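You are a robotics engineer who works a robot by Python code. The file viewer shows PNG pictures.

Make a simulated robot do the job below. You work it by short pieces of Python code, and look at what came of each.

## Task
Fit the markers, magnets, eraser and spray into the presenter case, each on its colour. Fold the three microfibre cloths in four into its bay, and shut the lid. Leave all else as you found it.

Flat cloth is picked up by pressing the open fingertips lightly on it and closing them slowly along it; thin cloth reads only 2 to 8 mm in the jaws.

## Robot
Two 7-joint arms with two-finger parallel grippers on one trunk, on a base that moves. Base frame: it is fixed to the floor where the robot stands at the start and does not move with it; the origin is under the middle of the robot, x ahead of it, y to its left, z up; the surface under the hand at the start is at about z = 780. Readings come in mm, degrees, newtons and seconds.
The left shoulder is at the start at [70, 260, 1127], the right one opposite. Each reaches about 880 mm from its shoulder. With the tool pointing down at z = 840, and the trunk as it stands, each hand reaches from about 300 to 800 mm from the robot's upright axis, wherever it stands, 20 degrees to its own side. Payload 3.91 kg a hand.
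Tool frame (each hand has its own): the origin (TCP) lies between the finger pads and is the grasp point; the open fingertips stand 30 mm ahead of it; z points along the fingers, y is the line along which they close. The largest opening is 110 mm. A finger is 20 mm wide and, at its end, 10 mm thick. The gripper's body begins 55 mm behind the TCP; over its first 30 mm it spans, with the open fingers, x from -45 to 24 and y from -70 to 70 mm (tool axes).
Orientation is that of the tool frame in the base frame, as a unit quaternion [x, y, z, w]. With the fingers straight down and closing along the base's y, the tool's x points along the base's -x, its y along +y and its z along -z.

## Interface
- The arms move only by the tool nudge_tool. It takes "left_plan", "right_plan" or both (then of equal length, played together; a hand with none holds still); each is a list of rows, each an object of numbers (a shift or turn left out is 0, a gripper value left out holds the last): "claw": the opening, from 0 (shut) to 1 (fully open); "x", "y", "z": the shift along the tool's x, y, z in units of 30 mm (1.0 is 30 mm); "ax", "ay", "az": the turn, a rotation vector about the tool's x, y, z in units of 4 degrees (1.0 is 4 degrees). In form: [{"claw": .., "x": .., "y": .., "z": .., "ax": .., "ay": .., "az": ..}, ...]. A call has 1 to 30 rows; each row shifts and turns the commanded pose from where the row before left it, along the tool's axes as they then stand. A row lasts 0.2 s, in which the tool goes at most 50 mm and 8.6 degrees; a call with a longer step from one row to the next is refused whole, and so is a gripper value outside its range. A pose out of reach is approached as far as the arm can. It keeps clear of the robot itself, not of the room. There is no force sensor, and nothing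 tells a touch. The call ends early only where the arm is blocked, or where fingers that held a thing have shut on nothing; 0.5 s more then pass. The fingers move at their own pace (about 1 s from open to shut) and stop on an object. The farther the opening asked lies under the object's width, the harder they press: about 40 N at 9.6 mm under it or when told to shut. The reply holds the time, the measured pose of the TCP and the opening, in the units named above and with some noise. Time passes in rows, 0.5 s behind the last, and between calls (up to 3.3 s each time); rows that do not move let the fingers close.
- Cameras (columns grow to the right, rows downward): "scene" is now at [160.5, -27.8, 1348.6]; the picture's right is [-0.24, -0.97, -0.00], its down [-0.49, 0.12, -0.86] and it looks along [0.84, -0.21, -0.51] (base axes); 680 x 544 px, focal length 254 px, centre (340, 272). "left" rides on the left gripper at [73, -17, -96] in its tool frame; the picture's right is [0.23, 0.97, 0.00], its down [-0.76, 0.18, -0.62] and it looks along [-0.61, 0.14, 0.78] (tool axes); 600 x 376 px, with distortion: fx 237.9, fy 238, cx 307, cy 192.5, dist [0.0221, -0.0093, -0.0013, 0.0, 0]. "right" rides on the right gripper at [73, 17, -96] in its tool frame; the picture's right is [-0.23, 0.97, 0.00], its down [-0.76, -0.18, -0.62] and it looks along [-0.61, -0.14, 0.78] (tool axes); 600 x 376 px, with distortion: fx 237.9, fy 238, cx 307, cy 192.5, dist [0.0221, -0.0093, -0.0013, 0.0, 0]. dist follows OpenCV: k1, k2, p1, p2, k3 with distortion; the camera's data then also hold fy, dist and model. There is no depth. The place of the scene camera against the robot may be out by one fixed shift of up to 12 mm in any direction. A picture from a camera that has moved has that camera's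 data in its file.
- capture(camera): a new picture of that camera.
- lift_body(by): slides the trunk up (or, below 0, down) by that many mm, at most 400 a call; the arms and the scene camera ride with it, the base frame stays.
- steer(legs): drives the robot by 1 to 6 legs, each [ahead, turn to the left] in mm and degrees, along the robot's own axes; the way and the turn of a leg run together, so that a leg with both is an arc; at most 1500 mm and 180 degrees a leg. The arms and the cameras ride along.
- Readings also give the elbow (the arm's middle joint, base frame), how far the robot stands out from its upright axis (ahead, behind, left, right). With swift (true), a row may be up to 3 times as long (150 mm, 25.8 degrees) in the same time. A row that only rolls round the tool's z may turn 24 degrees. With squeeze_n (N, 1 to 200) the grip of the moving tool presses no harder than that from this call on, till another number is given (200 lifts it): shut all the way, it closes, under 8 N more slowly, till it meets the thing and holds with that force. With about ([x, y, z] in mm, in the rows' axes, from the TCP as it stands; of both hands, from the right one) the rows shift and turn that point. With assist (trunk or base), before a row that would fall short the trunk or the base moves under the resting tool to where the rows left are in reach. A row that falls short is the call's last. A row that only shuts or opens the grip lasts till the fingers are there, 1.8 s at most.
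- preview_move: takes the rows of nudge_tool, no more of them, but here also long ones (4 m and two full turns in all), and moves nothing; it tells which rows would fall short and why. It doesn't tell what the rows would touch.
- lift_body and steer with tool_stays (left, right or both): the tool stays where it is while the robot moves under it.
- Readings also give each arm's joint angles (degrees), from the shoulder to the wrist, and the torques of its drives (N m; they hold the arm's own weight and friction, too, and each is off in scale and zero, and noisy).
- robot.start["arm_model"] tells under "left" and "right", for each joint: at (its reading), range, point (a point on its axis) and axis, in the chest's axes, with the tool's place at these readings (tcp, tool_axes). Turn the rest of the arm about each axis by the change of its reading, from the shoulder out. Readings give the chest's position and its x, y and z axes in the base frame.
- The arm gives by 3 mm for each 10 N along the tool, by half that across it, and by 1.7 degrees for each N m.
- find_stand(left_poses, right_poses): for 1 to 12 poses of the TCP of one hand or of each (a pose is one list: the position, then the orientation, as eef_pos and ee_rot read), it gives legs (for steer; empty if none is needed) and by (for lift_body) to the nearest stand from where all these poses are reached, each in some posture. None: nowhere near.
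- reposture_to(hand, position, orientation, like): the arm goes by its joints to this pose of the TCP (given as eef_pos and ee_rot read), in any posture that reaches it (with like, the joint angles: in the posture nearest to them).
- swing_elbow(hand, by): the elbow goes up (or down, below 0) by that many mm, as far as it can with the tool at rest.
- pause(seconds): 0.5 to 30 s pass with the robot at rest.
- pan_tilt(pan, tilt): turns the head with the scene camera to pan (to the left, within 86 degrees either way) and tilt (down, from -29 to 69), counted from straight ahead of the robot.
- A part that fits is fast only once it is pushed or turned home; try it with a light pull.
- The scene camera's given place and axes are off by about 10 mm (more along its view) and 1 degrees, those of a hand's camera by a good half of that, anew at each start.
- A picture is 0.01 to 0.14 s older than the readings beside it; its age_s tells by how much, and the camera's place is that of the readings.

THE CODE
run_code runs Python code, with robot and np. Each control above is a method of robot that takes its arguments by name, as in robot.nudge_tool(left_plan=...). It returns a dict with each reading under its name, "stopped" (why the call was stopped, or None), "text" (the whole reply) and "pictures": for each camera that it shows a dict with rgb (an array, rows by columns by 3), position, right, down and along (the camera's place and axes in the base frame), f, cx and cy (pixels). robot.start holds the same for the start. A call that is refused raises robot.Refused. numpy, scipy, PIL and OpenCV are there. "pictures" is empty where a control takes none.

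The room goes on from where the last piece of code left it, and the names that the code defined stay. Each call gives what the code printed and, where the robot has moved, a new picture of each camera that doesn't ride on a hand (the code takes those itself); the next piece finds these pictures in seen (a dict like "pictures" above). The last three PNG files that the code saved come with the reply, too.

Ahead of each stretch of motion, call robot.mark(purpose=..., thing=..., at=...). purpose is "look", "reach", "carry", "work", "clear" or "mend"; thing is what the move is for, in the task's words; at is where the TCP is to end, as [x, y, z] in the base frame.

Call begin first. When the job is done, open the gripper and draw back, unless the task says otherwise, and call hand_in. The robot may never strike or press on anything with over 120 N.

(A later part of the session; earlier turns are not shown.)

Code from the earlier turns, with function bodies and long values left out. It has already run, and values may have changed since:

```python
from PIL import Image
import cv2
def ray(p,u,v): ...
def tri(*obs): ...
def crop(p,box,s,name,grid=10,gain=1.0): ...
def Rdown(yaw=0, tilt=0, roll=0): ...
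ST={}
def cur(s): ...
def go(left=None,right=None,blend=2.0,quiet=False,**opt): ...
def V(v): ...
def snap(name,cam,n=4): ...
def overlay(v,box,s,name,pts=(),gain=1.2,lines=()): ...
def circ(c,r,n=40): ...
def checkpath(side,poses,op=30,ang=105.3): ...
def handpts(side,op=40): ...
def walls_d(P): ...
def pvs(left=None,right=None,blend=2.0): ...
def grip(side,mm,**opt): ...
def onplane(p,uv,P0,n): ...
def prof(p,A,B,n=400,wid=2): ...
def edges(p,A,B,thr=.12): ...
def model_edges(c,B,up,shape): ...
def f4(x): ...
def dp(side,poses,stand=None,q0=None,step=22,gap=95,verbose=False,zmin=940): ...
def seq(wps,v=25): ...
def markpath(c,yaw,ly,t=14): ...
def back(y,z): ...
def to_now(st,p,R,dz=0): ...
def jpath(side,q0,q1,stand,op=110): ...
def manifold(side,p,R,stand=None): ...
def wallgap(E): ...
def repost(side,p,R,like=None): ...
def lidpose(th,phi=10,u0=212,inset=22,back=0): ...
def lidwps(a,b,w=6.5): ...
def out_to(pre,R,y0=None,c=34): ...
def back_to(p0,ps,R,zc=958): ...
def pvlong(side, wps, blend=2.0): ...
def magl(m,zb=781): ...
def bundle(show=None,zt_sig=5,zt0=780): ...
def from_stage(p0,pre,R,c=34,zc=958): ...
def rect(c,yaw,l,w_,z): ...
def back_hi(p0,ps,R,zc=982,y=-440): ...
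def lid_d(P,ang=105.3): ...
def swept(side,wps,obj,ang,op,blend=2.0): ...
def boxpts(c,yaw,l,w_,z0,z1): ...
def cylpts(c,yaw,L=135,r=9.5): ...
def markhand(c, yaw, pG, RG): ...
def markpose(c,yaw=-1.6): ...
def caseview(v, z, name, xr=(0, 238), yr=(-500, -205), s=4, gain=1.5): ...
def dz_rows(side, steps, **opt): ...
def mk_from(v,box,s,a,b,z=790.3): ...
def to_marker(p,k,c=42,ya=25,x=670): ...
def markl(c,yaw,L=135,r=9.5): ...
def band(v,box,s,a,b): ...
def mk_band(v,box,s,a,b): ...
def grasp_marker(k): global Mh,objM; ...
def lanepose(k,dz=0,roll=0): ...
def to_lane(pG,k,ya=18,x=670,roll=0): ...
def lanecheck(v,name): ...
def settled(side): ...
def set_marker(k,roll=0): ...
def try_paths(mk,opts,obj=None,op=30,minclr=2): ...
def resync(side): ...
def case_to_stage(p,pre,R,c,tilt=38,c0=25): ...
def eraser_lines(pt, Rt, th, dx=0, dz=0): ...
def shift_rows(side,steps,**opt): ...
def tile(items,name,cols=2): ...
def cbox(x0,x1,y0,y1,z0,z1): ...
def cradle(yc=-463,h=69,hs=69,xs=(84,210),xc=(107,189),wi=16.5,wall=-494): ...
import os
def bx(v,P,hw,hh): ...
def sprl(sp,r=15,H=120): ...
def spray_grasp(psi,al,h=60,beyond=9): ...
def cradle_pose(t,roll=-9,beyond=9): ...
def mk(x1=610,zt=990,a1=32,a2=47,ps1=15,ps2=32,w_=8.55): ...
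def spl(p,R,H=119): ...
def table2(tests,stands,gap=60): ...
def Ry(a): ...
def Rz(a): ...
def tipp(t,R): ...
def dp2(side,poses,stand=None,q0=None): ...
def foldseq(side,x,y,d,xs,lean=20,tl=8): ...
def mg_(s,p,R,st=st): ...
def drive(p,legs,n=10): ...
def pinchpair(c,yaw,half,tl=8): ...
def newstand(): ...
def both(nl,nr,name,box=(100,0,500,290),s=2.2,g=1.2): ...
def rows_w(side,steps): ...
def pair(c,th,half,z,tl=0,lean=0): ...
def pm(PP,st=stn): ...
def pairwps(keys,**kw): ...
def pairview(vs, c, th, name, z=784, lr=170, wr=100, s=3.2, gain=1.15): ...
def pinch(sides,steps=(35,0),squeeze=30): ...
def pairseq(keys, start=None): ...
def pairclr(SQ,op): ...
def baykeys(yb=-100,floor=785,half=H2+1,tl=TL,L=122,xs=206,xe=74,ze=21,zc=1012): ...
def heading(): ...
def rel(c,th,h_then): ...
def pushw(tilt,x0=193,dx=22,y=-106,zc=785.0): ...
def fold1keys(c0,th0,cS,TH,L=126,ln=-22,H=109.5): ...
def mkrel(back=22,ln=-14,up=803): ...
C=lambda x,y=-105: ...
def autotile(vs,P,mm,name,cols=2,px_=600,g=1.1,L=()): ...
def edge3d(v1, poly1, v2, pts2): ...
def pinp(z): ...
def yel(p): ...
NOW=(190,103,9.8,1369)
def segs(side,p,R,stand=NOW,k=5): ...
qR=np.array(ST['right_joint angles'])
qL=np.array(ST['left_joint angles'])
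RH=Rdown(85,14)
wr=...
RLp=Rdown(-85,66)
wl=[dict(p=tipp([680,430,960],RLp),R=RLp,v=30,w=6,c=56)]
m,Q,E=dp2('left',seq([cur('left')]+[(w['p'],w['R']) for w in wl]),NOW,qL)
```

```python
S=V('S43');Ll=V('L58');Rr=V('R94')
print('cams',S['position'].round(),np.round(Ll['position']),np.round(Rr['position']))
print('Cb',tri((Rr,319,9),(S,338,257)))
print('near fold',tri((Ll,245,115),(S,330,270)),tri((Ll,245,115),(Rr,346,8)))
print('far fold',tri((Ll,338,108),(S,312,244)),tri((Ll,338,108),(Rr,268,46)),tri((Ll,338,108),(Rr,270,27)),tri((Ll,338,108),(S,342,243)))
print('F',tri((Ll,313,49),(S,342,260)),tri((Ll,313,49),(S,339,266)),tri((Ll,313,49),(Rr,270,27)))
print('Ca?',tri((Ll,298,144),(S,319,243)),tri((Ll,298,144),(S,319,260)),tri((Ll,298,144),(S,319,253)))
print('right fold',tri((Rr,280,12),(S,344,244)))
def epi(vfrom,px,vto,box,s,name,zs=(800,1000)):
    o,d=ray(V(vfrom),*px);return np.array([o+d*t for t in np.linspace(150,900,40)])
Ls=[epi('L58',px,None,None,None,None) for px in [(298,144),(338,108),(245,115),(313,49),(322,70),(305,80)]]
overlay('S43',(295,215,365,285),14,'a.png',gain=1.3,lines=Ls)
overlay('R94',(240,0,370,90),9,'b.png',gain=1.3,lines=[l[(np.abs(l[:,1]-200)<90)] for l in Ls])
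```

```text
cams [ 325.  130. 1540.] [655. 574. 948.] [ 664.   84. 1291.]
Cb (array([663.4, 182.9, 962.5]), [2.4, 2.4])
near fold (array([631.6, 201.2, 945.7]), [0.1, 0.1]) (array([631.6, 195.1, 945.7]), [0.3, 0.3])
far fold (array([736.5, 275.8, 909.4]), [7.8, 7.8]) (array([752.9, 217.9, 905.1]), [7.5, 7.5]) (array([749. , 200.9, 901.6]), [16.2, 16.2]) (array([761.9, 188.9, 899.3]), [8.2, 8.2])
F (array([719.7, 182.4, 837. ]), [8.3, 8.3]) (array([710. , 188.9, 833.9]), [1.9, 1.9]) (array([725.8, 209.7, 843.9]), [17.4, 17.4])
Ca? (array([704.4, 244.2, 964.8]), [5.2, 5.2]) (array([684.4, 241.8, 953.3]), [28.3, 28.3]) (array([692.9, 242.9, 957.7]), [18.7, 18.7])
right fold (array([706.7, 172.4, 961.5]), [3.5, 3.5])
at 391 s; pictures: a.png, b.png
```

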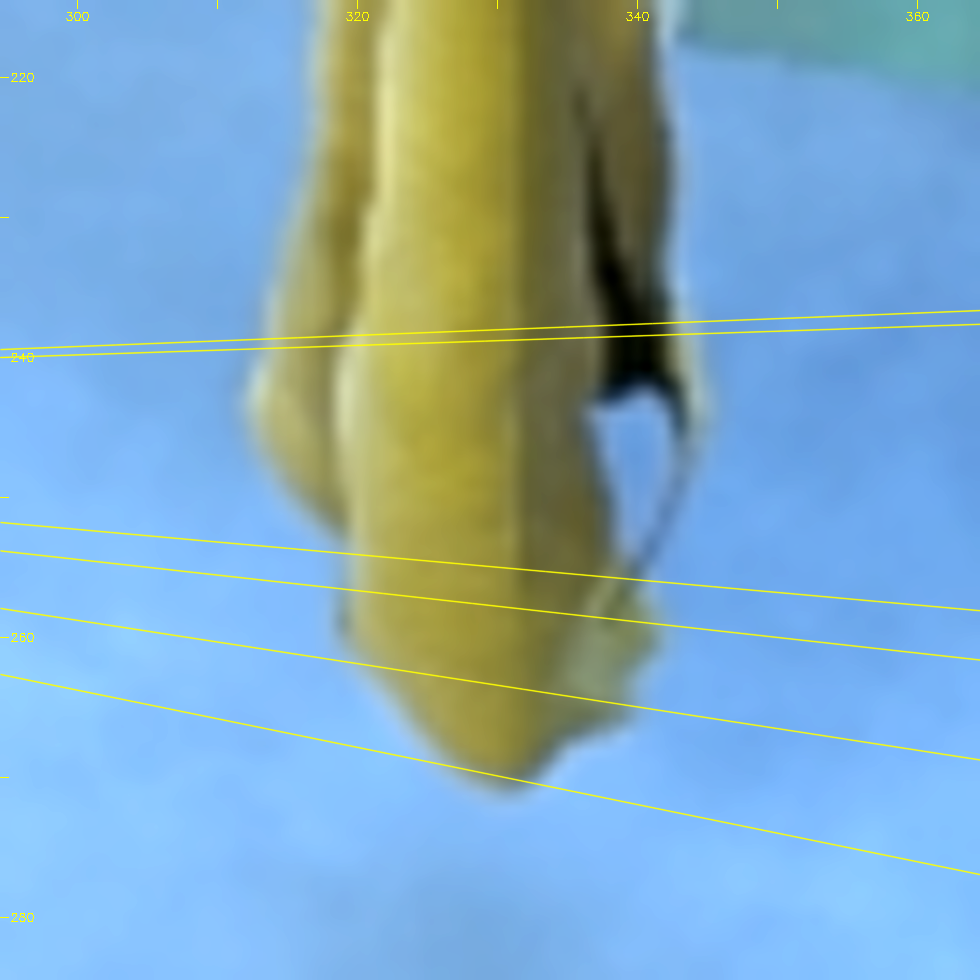

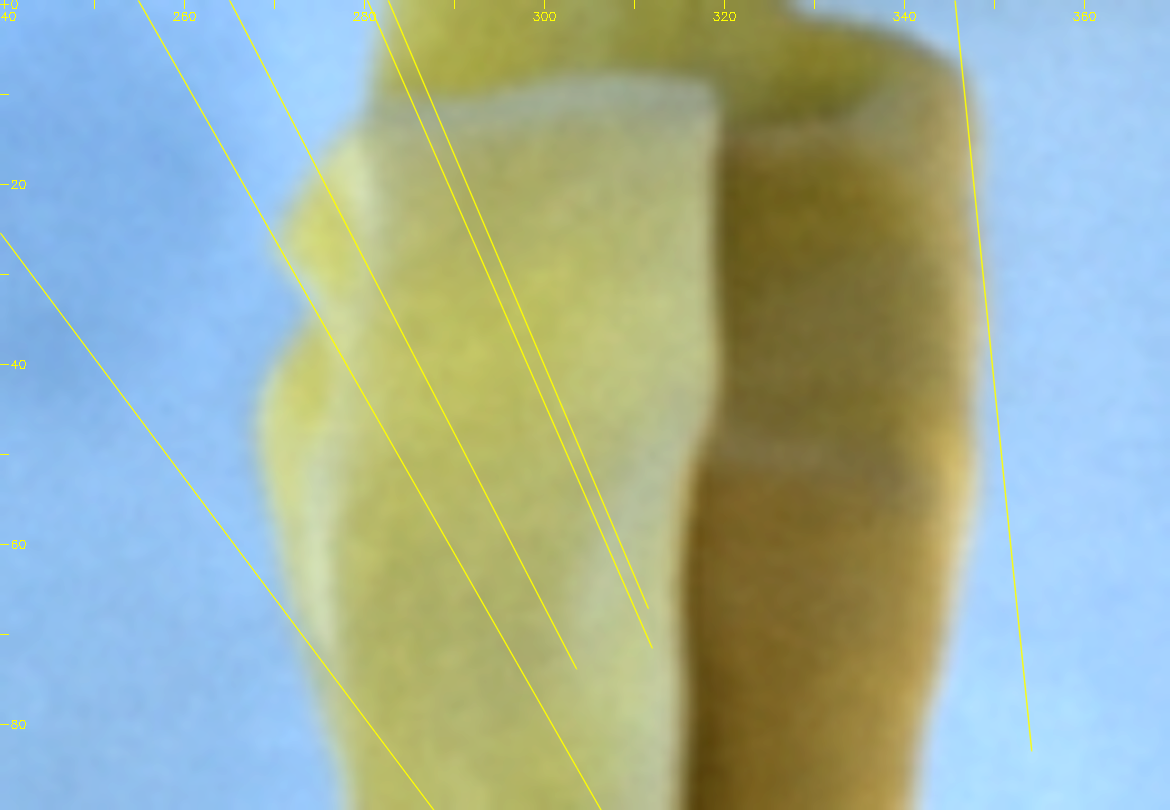

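```python
resync('right');resync('left')
qR=np.array(ST['right_joint angles']);qL=np.array(ST['left_joint angles'])
RH=Rdown(42,14)
wr=[dict(p=tipp([708,172,1165],RH),R=RH,v=20,w=4.2)]
RLp=Rdown(-28,66)
wl=[dict(p=tipp([610,330,972],Rdown(-54,66)),R=Rdown(-54,66),v=28,w=7),dict(p=tipp([590,232,975],RLp),R=RLp,v=22,w=6,c=34)]
print(pvs(left=wl,right=wr))
m,Q,E=dp2('right',seq([cur('right')]+[(w['p'],w['R']) for w in wr]),NOW,qR);print(m,Q[::4].round() if m>=0 else Q)
m,Q,E=dp2('left',seq([cur('left')]+[(w['p'],w['R']) for w in wl]+[(tipp([692,180,945],RLp),RLp)]),NOW,qL);print(m,Q[::4].round() if m>=0 else Q,E[::4].round() if m>=0 else '')
```

```text
13 every row is in reach
17.399811032315966 [[ 121.    8. -116.  102.  -48.   21.  114.]
 [ 121.    8. -116.  103.  -49.   18.  124.]
 [ 120.    7. -116.  105.  -51.   13.  140.]
 [ 114.    8. -108.  104.  -64.    7.  152.]]
18.43623463108237 [[  64.   44.  -97.   64.  -35.   57.   27.]
 [  57.   53.  -90.   85.  -22.   38.   41.]
 [  58.   58. -107.  108.    5.    9.   53.]
 [  57.   50. -122.  121.   31.  -21.   48.]
 [  48.   34. -123.  124.   61.  -42.   29.]
 [  50.   26. -115.  109.   44.  -44.   47.]] [[ 431.  655. 1239.]
 [ 374.  687. 1230.]
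 [ 348.  703. 1241.]
 [ 378.  676. 1213.]
 [ 411.  598. 1136.]
 [ 449.  556. 1134.]]
at 391 s; pictures: scene
```

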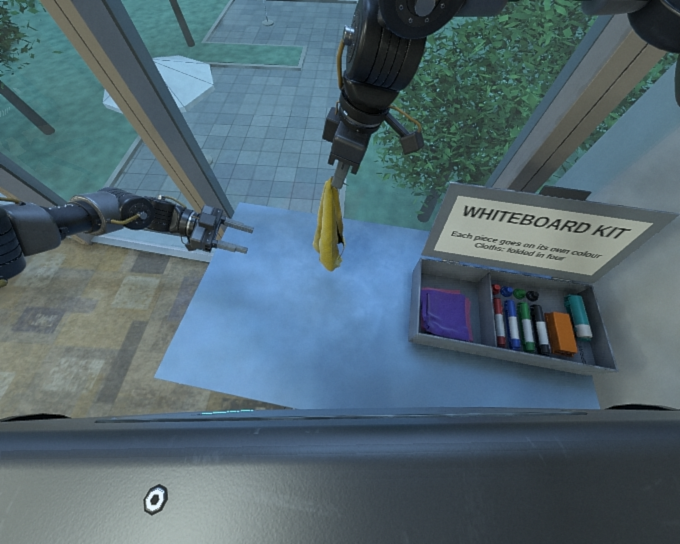

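```python
robot.mark(purpose='reach',thing='yellow microfibre cloth',at=tipp([692,180,945],RLp).round().tolist())
go(left=wl,right=wr)
```

```text
left rows 13 miss [-0.9, 1.3, -0.1] 0.32
right rows 13 miss [0.5, 0.9, -0.2] 0.2
left p [564.9, 246.2, 987.1] z [0.804, -0.429, -0.412] y [0.47, 0.883, -0.002] open 33.8 
   q [23.1, 38.8, -89.5, 127.2, 40.1, -40.3, 20.6] el [299.1, 602.0, 1081.0] 
   tq [8.76, 3.63, 3.72, 6.69, 0.66, 1.01, 0.05]
right p [703.1, 168.0, 1193.9] z [0.179, 0.16, -0.971] y [-0.671, 0.741, -0.001] open 2.4 
   q [110.0, 8.8, -101.8, 103.5, -70.5, 4.7, 153.5] el [662.0, -107.0, 1493.0] 
   tq [25.12, 1.6, 7.49, -1.84, -0.02, -0.16, 0.11]
t 394.1 base [192.2, 101.8, 9.8] chest [190.9, 103.2, 1369.7] stopped None
at 394 s; pictures: scene
```

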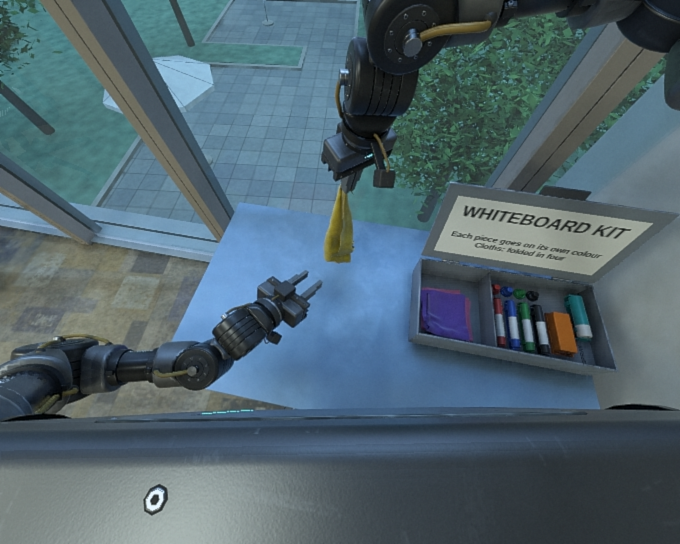

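```python
snap('L59','left',3);snap('R95','right',3);snap('S44','scene',4);snap('L60','left',2)
crop(V('S44'),(290,170,390,290),9,'a.png',gain=1.3,grid=5)
tile([('L59',(200,0,400,260),4.5,1.2),('L60',(200,0,400,260),4.5,1.2)],'b.png');os.remove('_t.png')
crop(V('R95'),(240,0,370,180),7,'c.png',gain=1.3,grid=10)
```

```text
at 395 s; pictures: a.png, b.png, c.png
```

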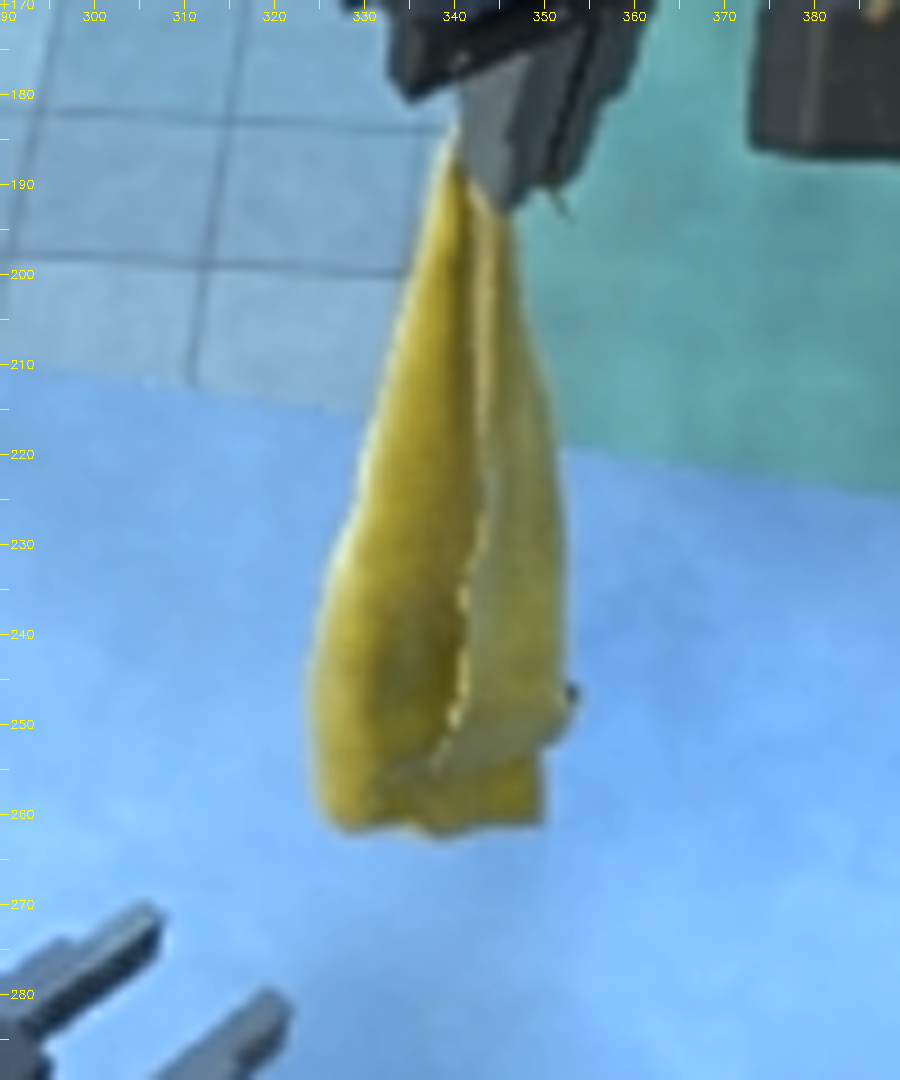

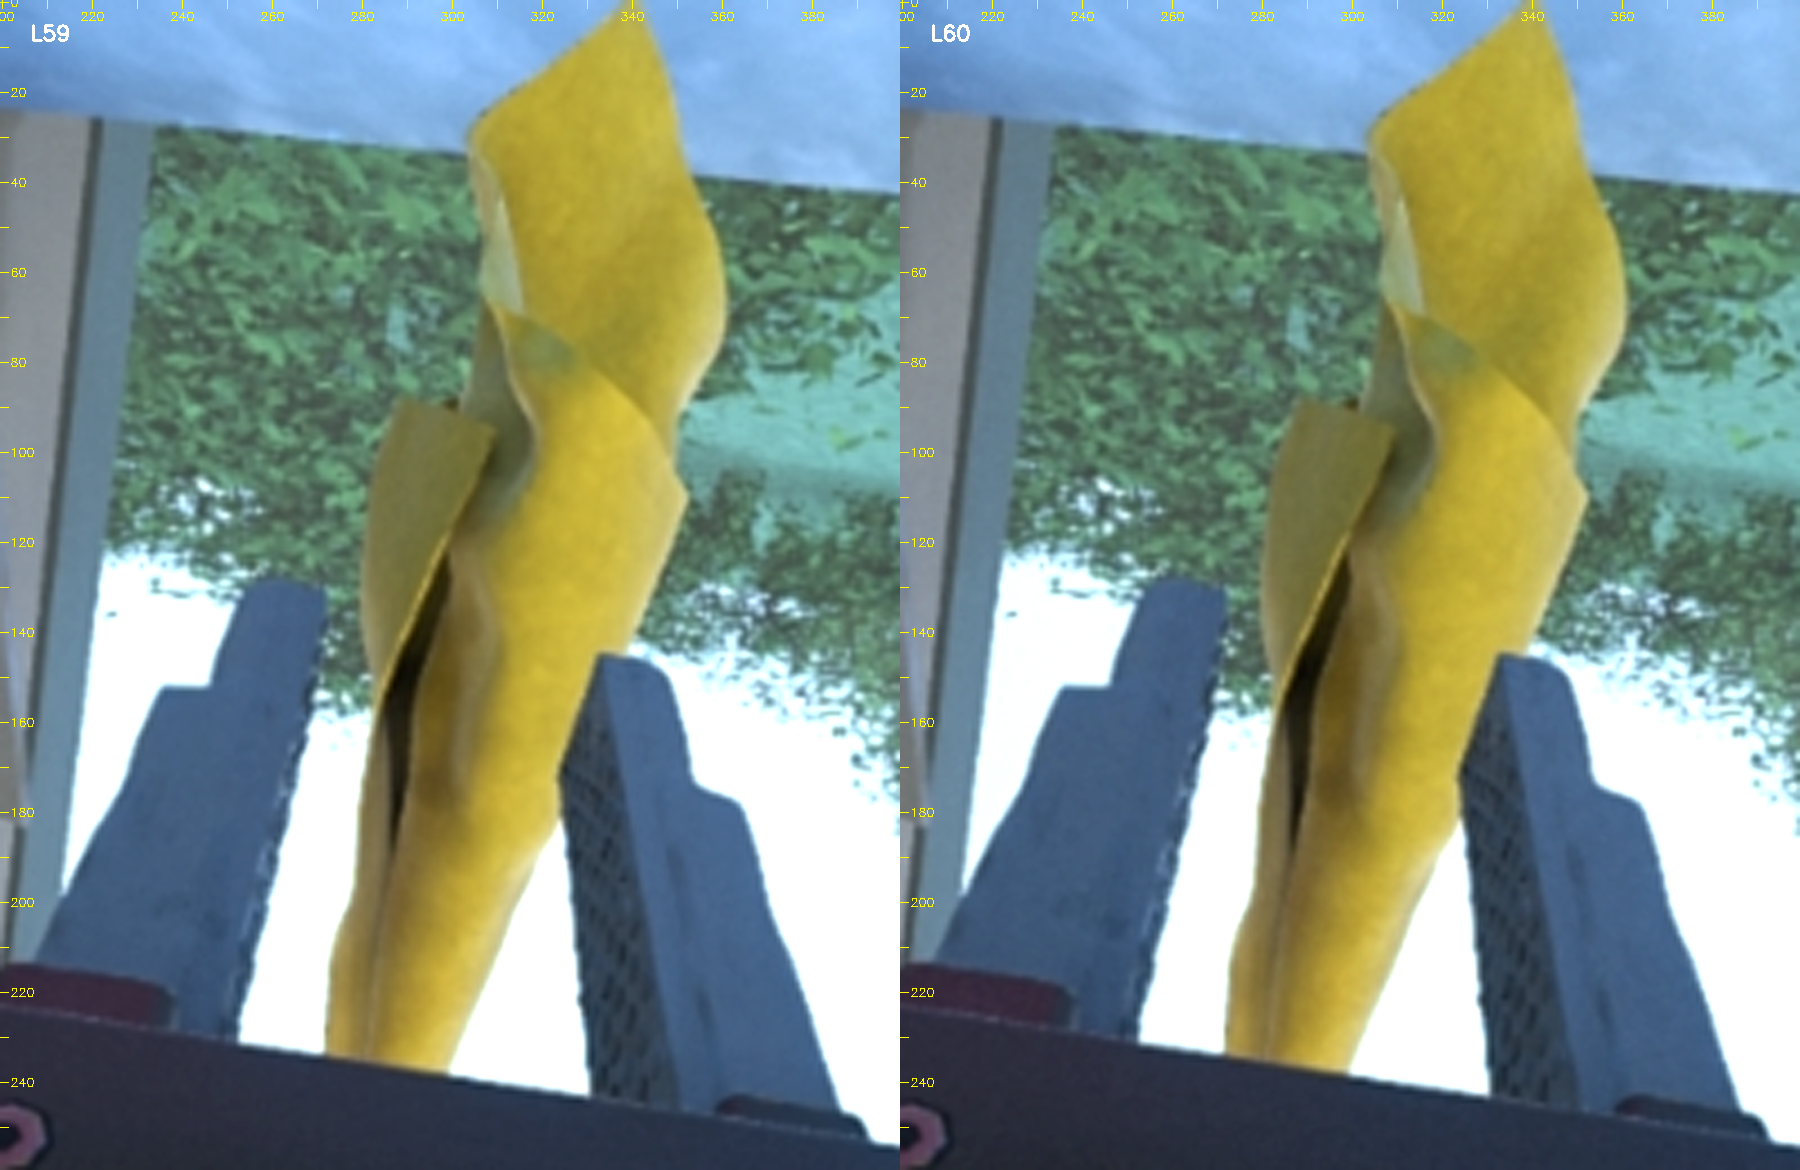

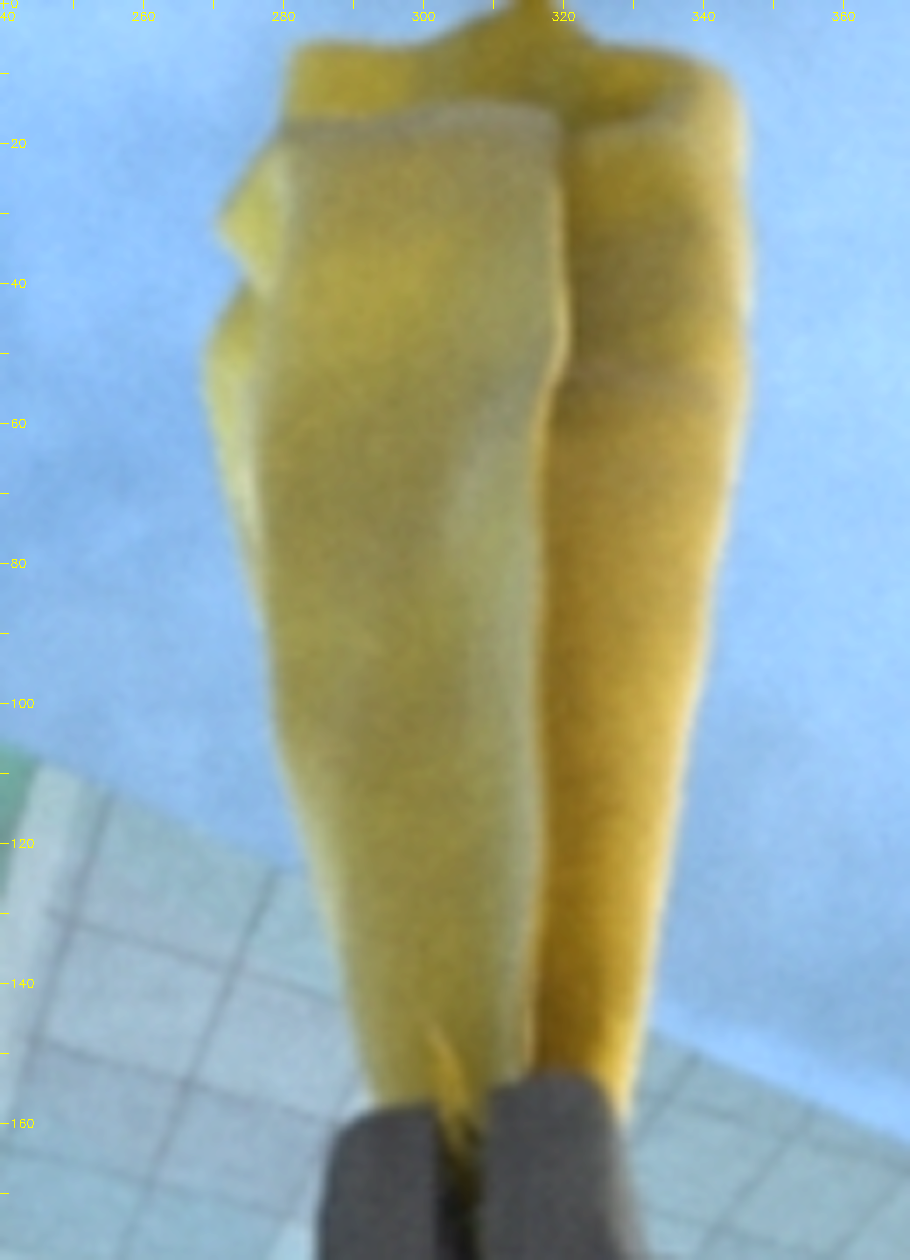

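```python
S=V('S44');Ll=V('L60');Rr=V('R95');resync('left');pL,RL=cur('left')
def tl_(P): return RL.inv().apply(np.array(P)-pL).round(1)
for n,o in dict(Cb=[(Ll,309,95),(Rr,319,16)],CbS=[(Ll,309,95),(S,337.5,255.5)],Cb3=[(Ll,309,95),(S,337.5,255.5),(Rr,319,16)],flapend=[(Ll,289,89),(Rr,284,17)],flapendS=[(Ll,289,89),(S,352,251)],edge1=[(Ll,285,152),(Rr,318,55)],
    nearbot=[(Ll,352,109),(Rr,345,15)],nearbot2=[(Ll,330,80),(S,329,262)],hem=[(Ll,307,65),(Rr,313,-1)],hemS=[(Ll,307,65),(S,338,263)],low=[(Ll,304,30),(Rr,281,7)],lowS=[(Ll,304,30),(S,350,261)],F=[(Ll,340,-5),(Rr,270,31)],FS=[(Ll,340,-5),(S,353,246)]).items():
    X,e=tri(*o);print(n,X,e,tl_(X))
Ls=[epi('L60',px,None,None,None,None) for px in [(309,95),(319,97),(299,124),(289,89),(307,65),(285,152),(311,140)]]
Ls=[l[(np.abs(l[:,0]-700)<70)] for l in [np.array([o+d*t for t in np.linspace(100,400,80)]) for o,d in [ray(Ll,*px) for px in [(309,95),(319,97),(299,124),(289,89),(307,65),(285,152)]]]]
overlay('R95',(260,0,360,80),12,'a.png',gain=1.3,lines=Ls)
overlay('S44',(315,225,365,275),20,'b.png',gain=1.3,lines=Ls)
crop(Ll,(270,50,360,190),9,'c.png',gain=1.5,grid=5)
```

```text
Cb [688.3 188.9 928.5] [0.3, 0.3] [ -1.6   7.6 147.5]
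CbS [688.3 189.6 928.8] [1.0, 1.0] [ -1.7   8.2 147.1]
Cb3 [688.4 189.4 928.6] [0.8, 1.2, 0.3] [ -1.6   8.1 147.4]
flapend [710.6 153.6 922.5] [0.1, 0.1] [-11.  -13.1 183.1]
flapendS [714.  152.1 922.1] [0.5, 0.5] [-12.2 -12.8 186.6]
edge1 [698.8 181.  993.8] [11.4, 11.4] [-66.5   5.5 132.5]
nearbot [675.8 226.4 931.6] [11.4, 11.4] [  7.4  34.8 120.1]
nearbot2 [671.9 212.3 915.5] [0.3, 0.3] [ 20.7  20.5 129.6]
hem [683.5 180.7 902.5] [1.5, 1.5] [ 22.3  -1.9 157.9]
hemS [677.6 186.3 905.1] [1.2, 1.2] [ 23.1   0.2 149.6]
low [719.7 153.  859.6] [0.6, 0.6] [ 42.9  -9.3 216.5]
lowS [715.6 155.8 861.5] [0.0, 0.0] [ 43.2  -8.8 211.2]
F [777.3 159.3 795. ] [4.1, 4.1] [ 82.2  23.3 286.7]
FS [822.4 152.  777.5] [6.2, 6.2] [ 80.4  38.1 333.3]
at 395 s; pictures: a.png, b.png, c.png
```

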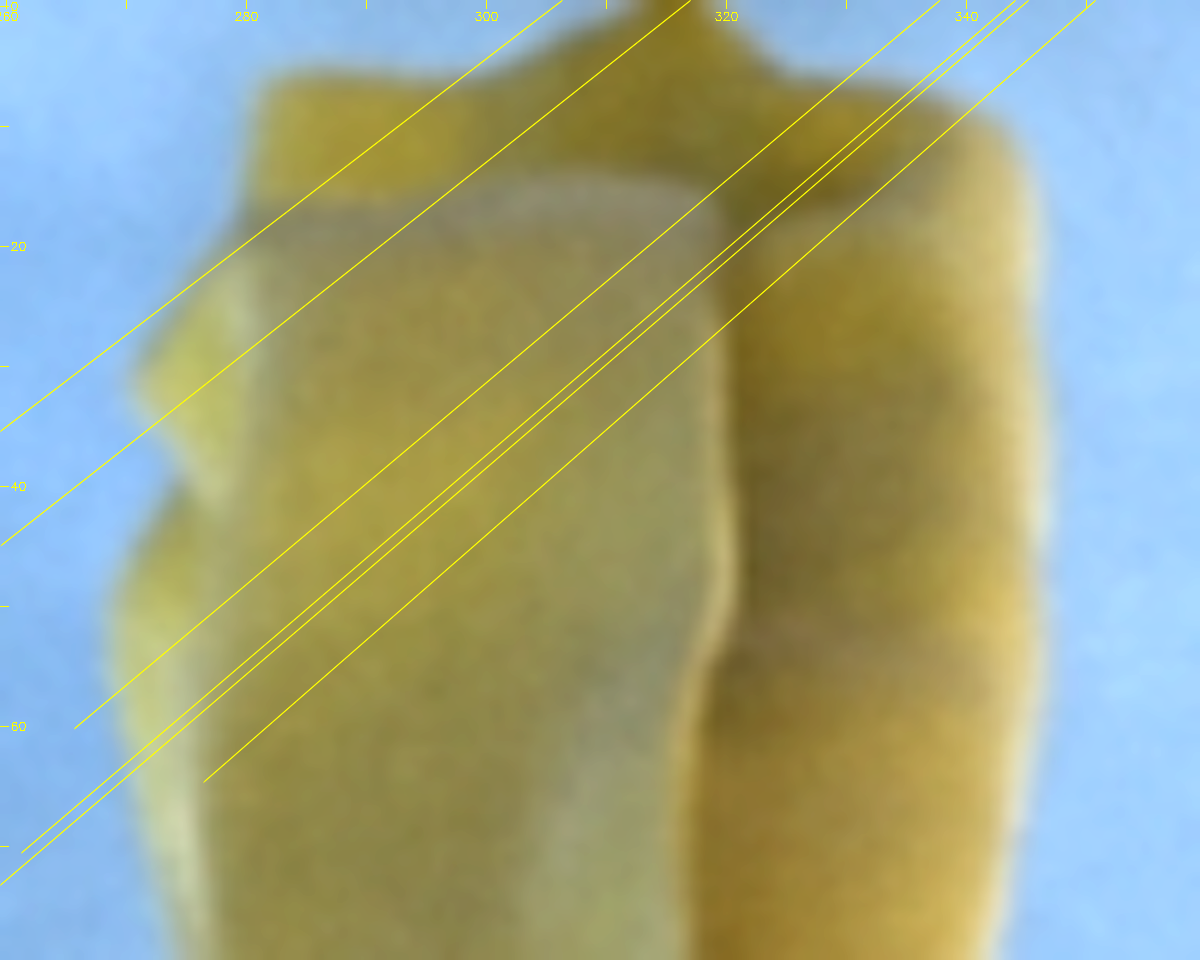

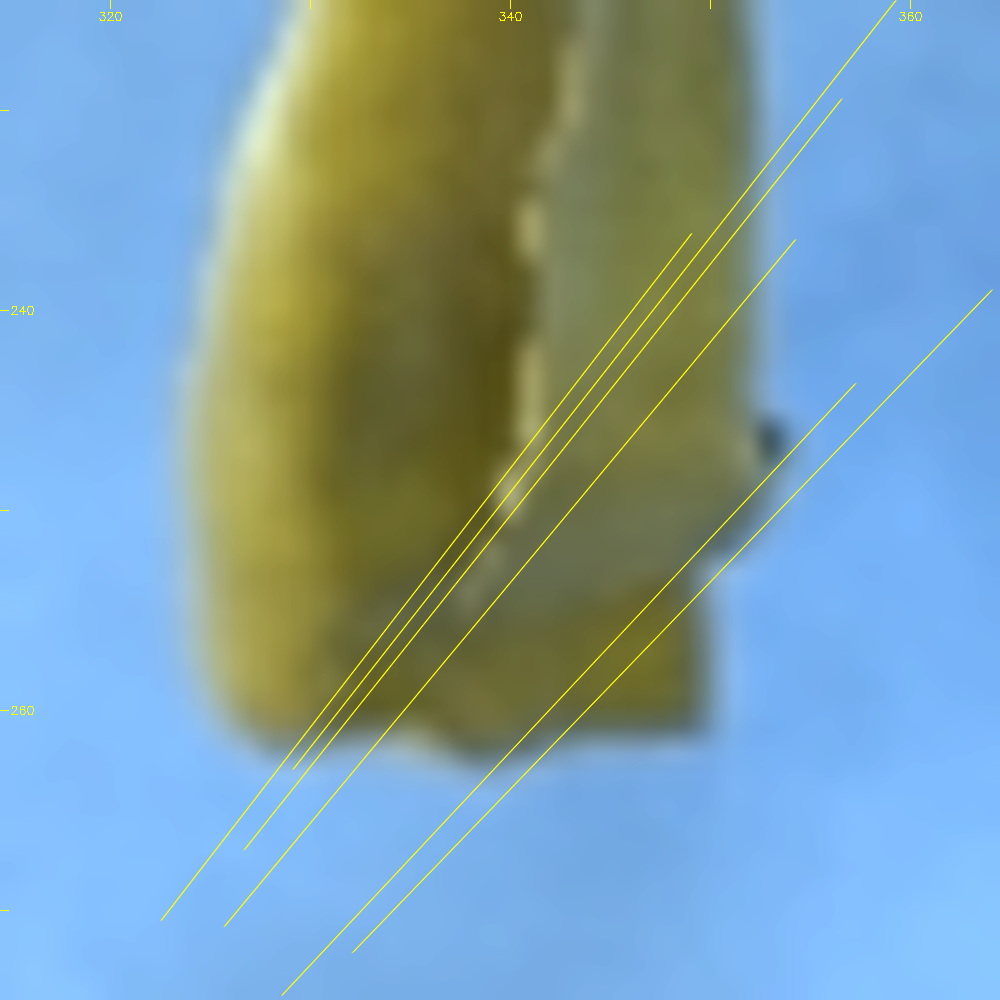

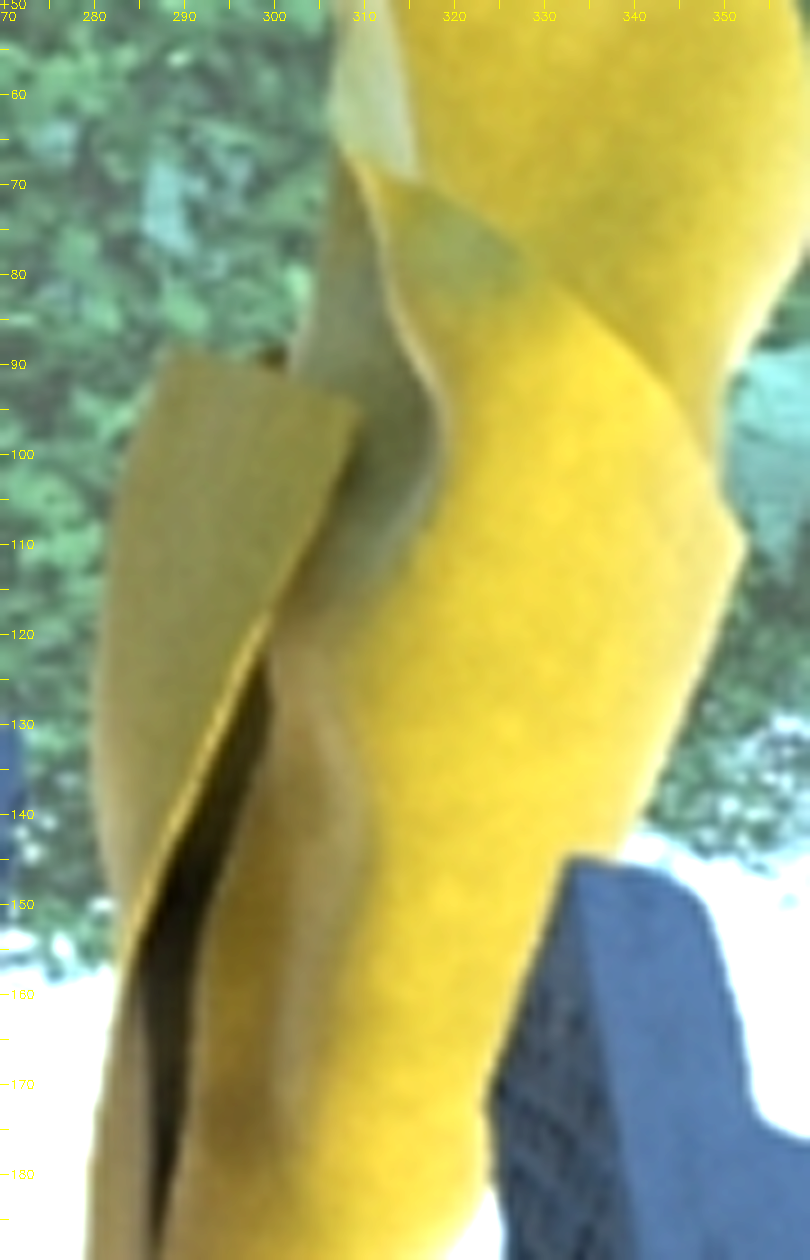

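```python
resync('left');pL,RL=cur('left')
Cb=np.array([688.4,189.1,928.6]);cb=RL.inv().apply(Cb-pL);print(cb)
def lp(dx,dy,dz): # tips centre relative to the corner, tool axes
    return Cb+RL.apply([dx,dy,dz-30])
w=[dict(p=lp(-5.5,1.8-16.9,-24),R=RL,v=24)]
t=pvs(left=w);print(t)
if 'every row' in t:
    go(left=w,quiet=True)
    snap('L61','left',3);snap('R96','right',3);snap('S45','scene',3);resync('left')
    p,R=cur('left')
    fin=[p+R.apply(np.array(q)) for q in([[-10,16.9,30],[10,16.9,30],[10,16.9,72],[-10,16.9,72],[-10,16.9,30]],[[-10,26.9,30],[10,26.9,30],[10,26.9,72],[-10,26.9,72],[-10,26.9,30]])]
    overlay('L61',(240,60,400,230),7,'a.png',gain=1.4,pts=[Cb],lines=fin)
    overlay('R96',(250,0,390,80),9,'b.png',gain=1.3,pts=[Cb],lines=fin)
```

```text
[ -1.66831383   7.78626564 147.48284616]
6 every row is in reach
left rows 6 miss [0.7, 0.0, 0.0] 0.21
at 398 s; pictures: scene, a.png, b.png
```

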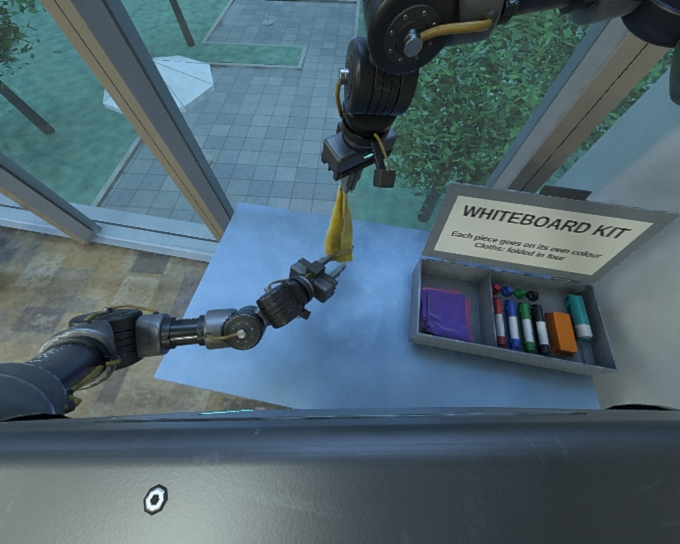

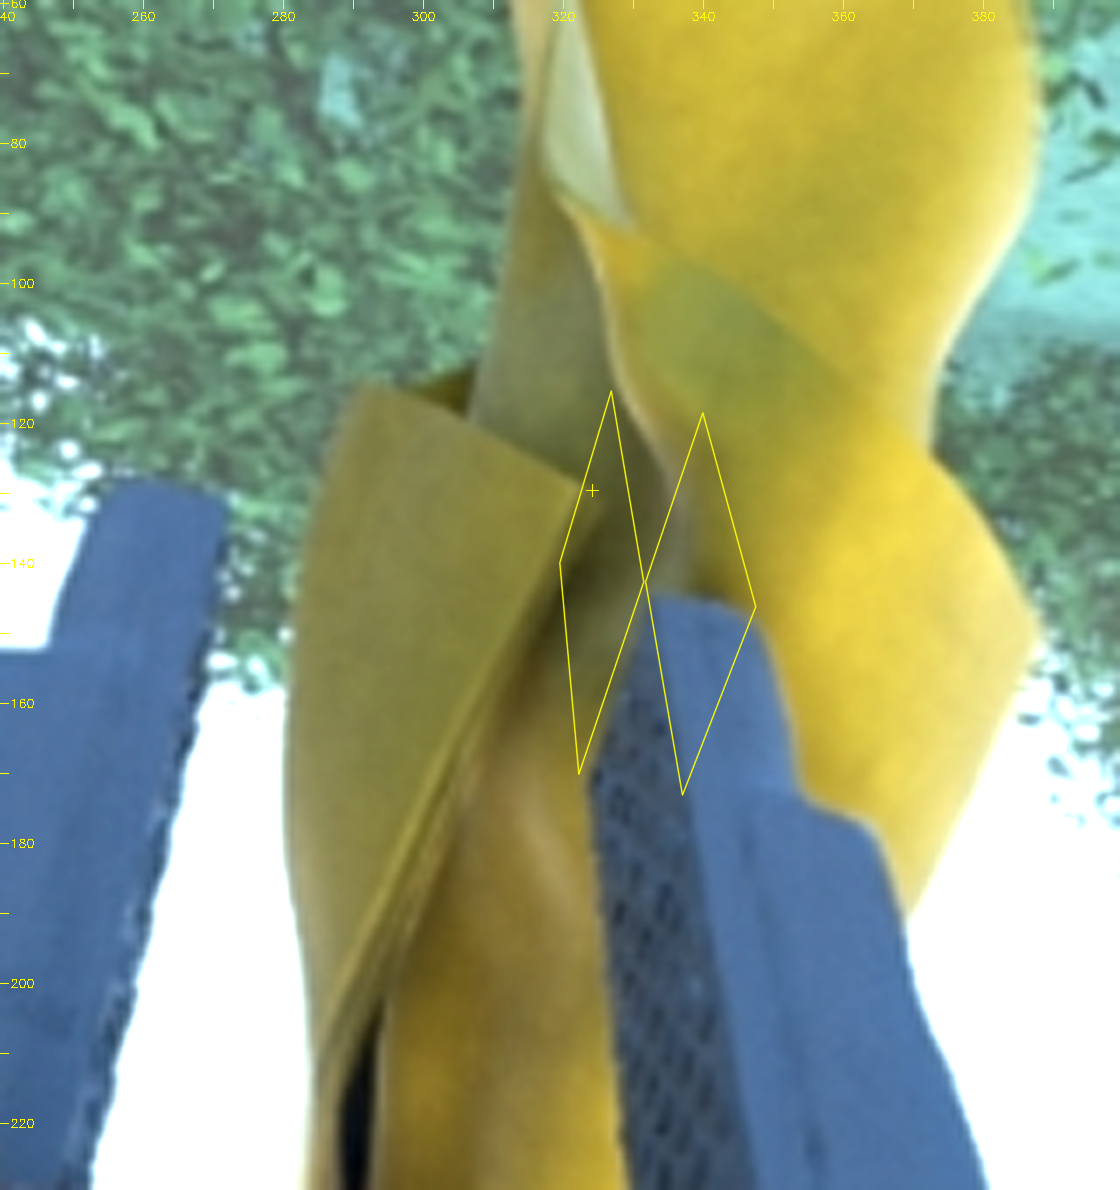

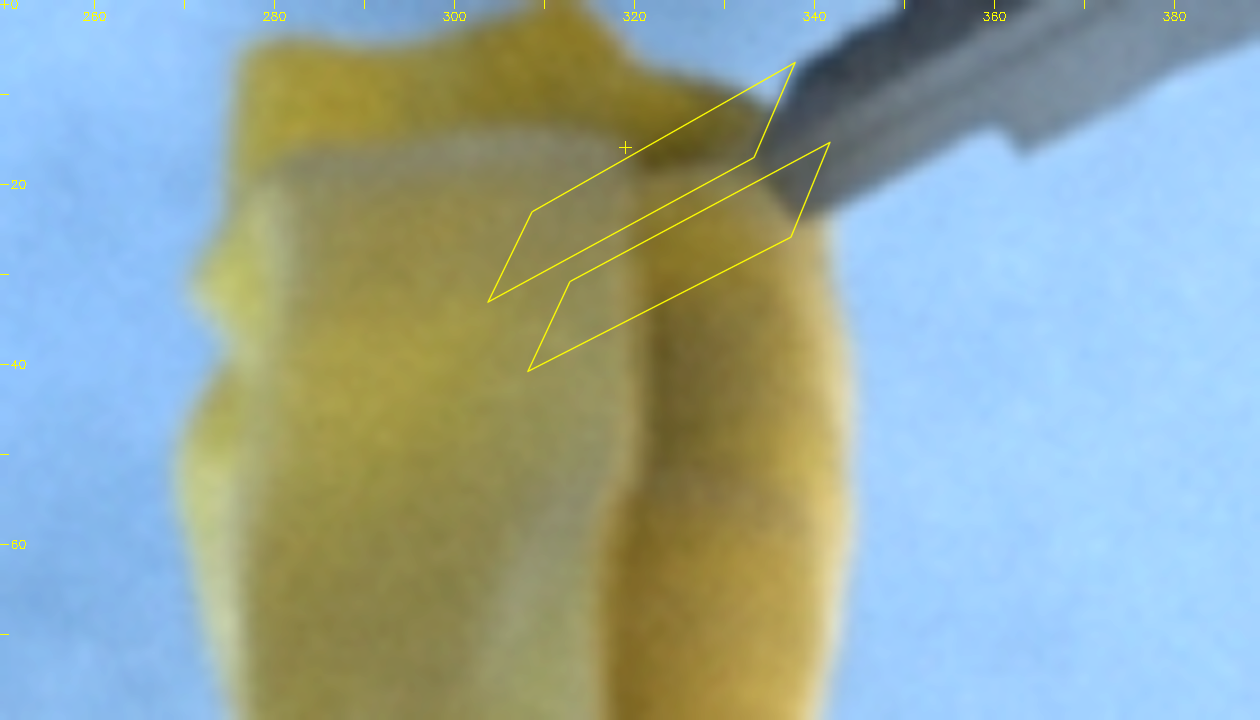

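```python
resync('left');p,R=cur('left')
w=[dict(p=p+R.apply([0,-4,6]),R=R,v=8),dict(p=p+R.apply([0,-4,16]),R=R,v=8),dict(p=p+R.apply([0,1,21]),R=R,v=7)]
go(left=w,quiet=True,blend=1.0)
snap('L62','left',3);snap('R97','right',3);resync('left')
p,R=cur('left')
fin=[p+R.apply(np.array(q)) for q in([[-10,16.9,30],[10,16.9,30],[10,16.9,50],[-10,16.9,50],[-10,16.9,30]],)]
overlay('L62',(240,60,400,230),7,'a.png',gain=1.4,pts=[Cb],lines=fin)
overlay('R97',(250,0,390,80),9,'b.png',gain=1.3,pts=[Cb],lines=fin)
```

```text
left rows 5 miss [-0.3, 0.6, -0.7] 0.12
at 399 s; pictures: scene, a.png, b.png
```

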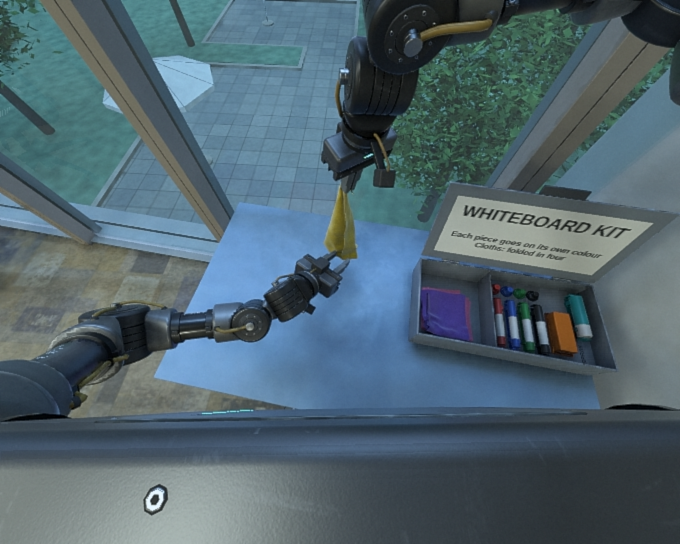

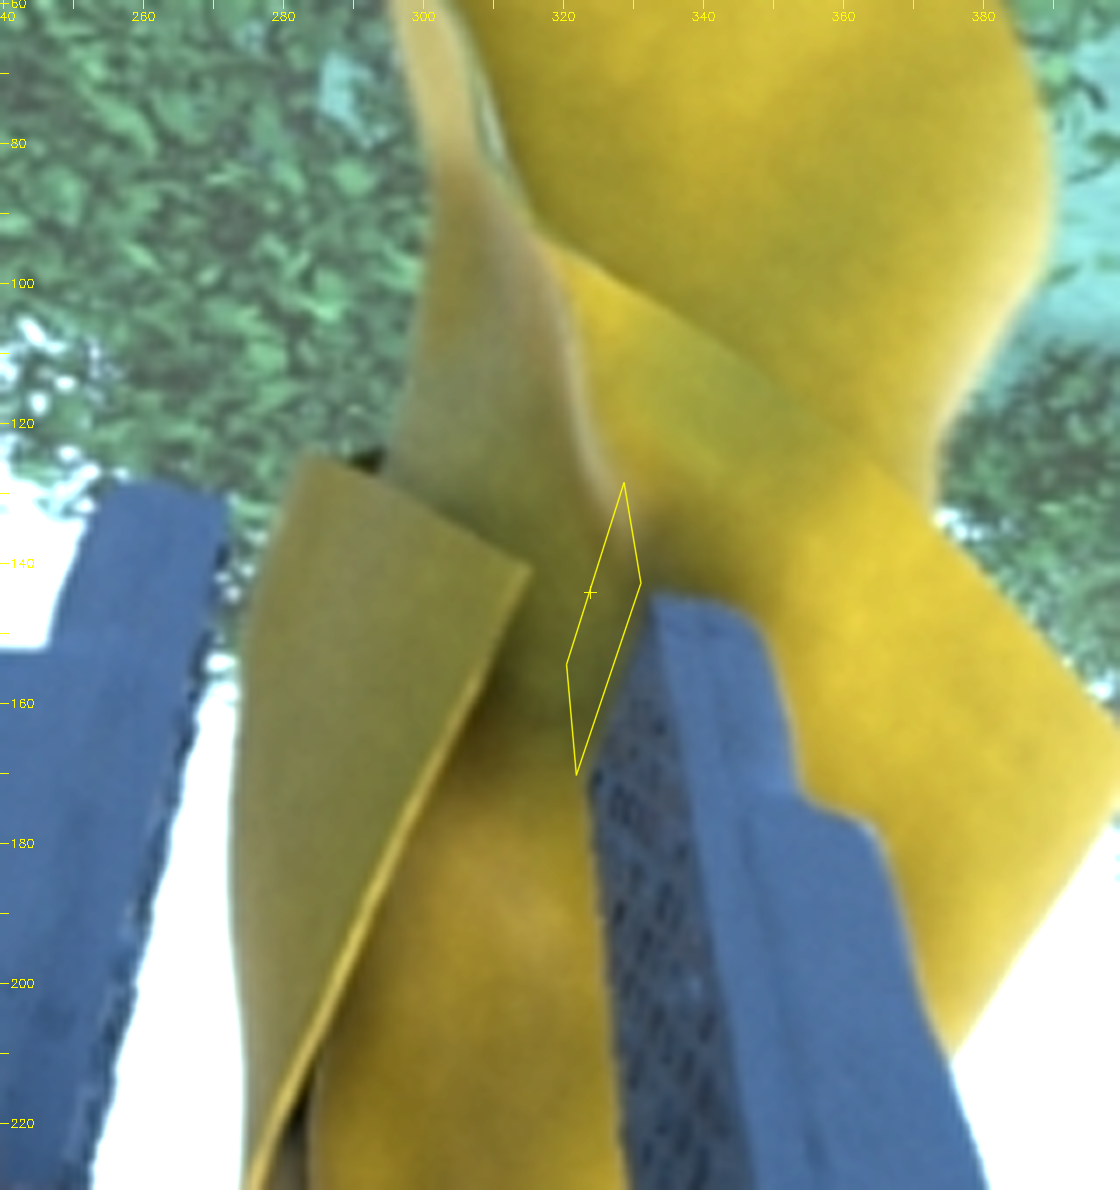

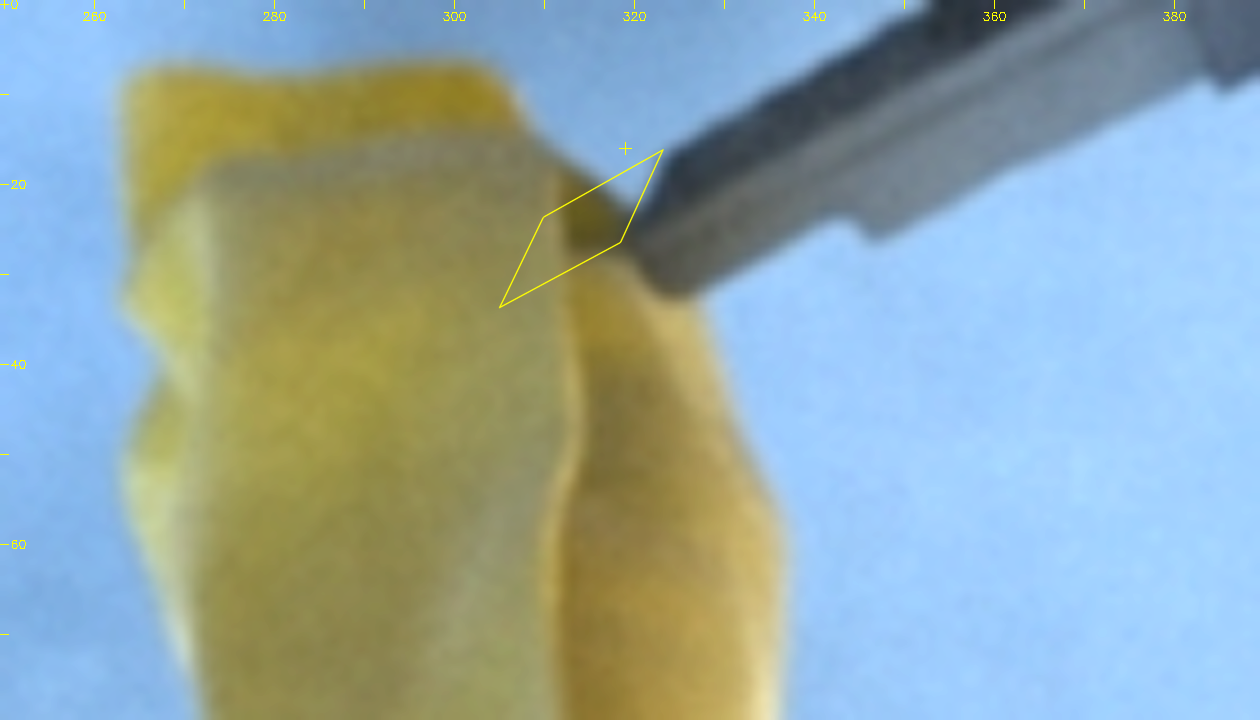

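```python
resync('left');p,R=cur('left')
X,e=tri((V('L62'),315,141),(V('R97'),311,15));print(X,e,R.inv().apply(X-p).round(1))
w=[dict(p=p+R.apply([-5,4,30]),R=R,v=9)]
go(left=w,quiet=True,blend=1.0)
snap('L63','left',3);snap('R98','right',3);resync('left')
p,R=cur('left')
fin=[p+R.apply(np.array(q)) for q in([[-10,16.9,30],[10,16.9,30],[10,16.9,50],[-10,16.9,50],[-10,16.9,30]],)]
overlay('L63',(240,60,400,230),7,'a.png',gain=1.4,lines=fin)
overlay('R98',(230,0,370,80),9,'b.png',gain=1.3,lines=fin)
```

```text
[692.4 181.  928. ] [0.7, 0.7] [ 4.3  8.3 39.8]
left rows 5 miss [-0.2, -0.0, -0.2] 0.12
at 402 s; pictures: scene, a.png, b.png
```

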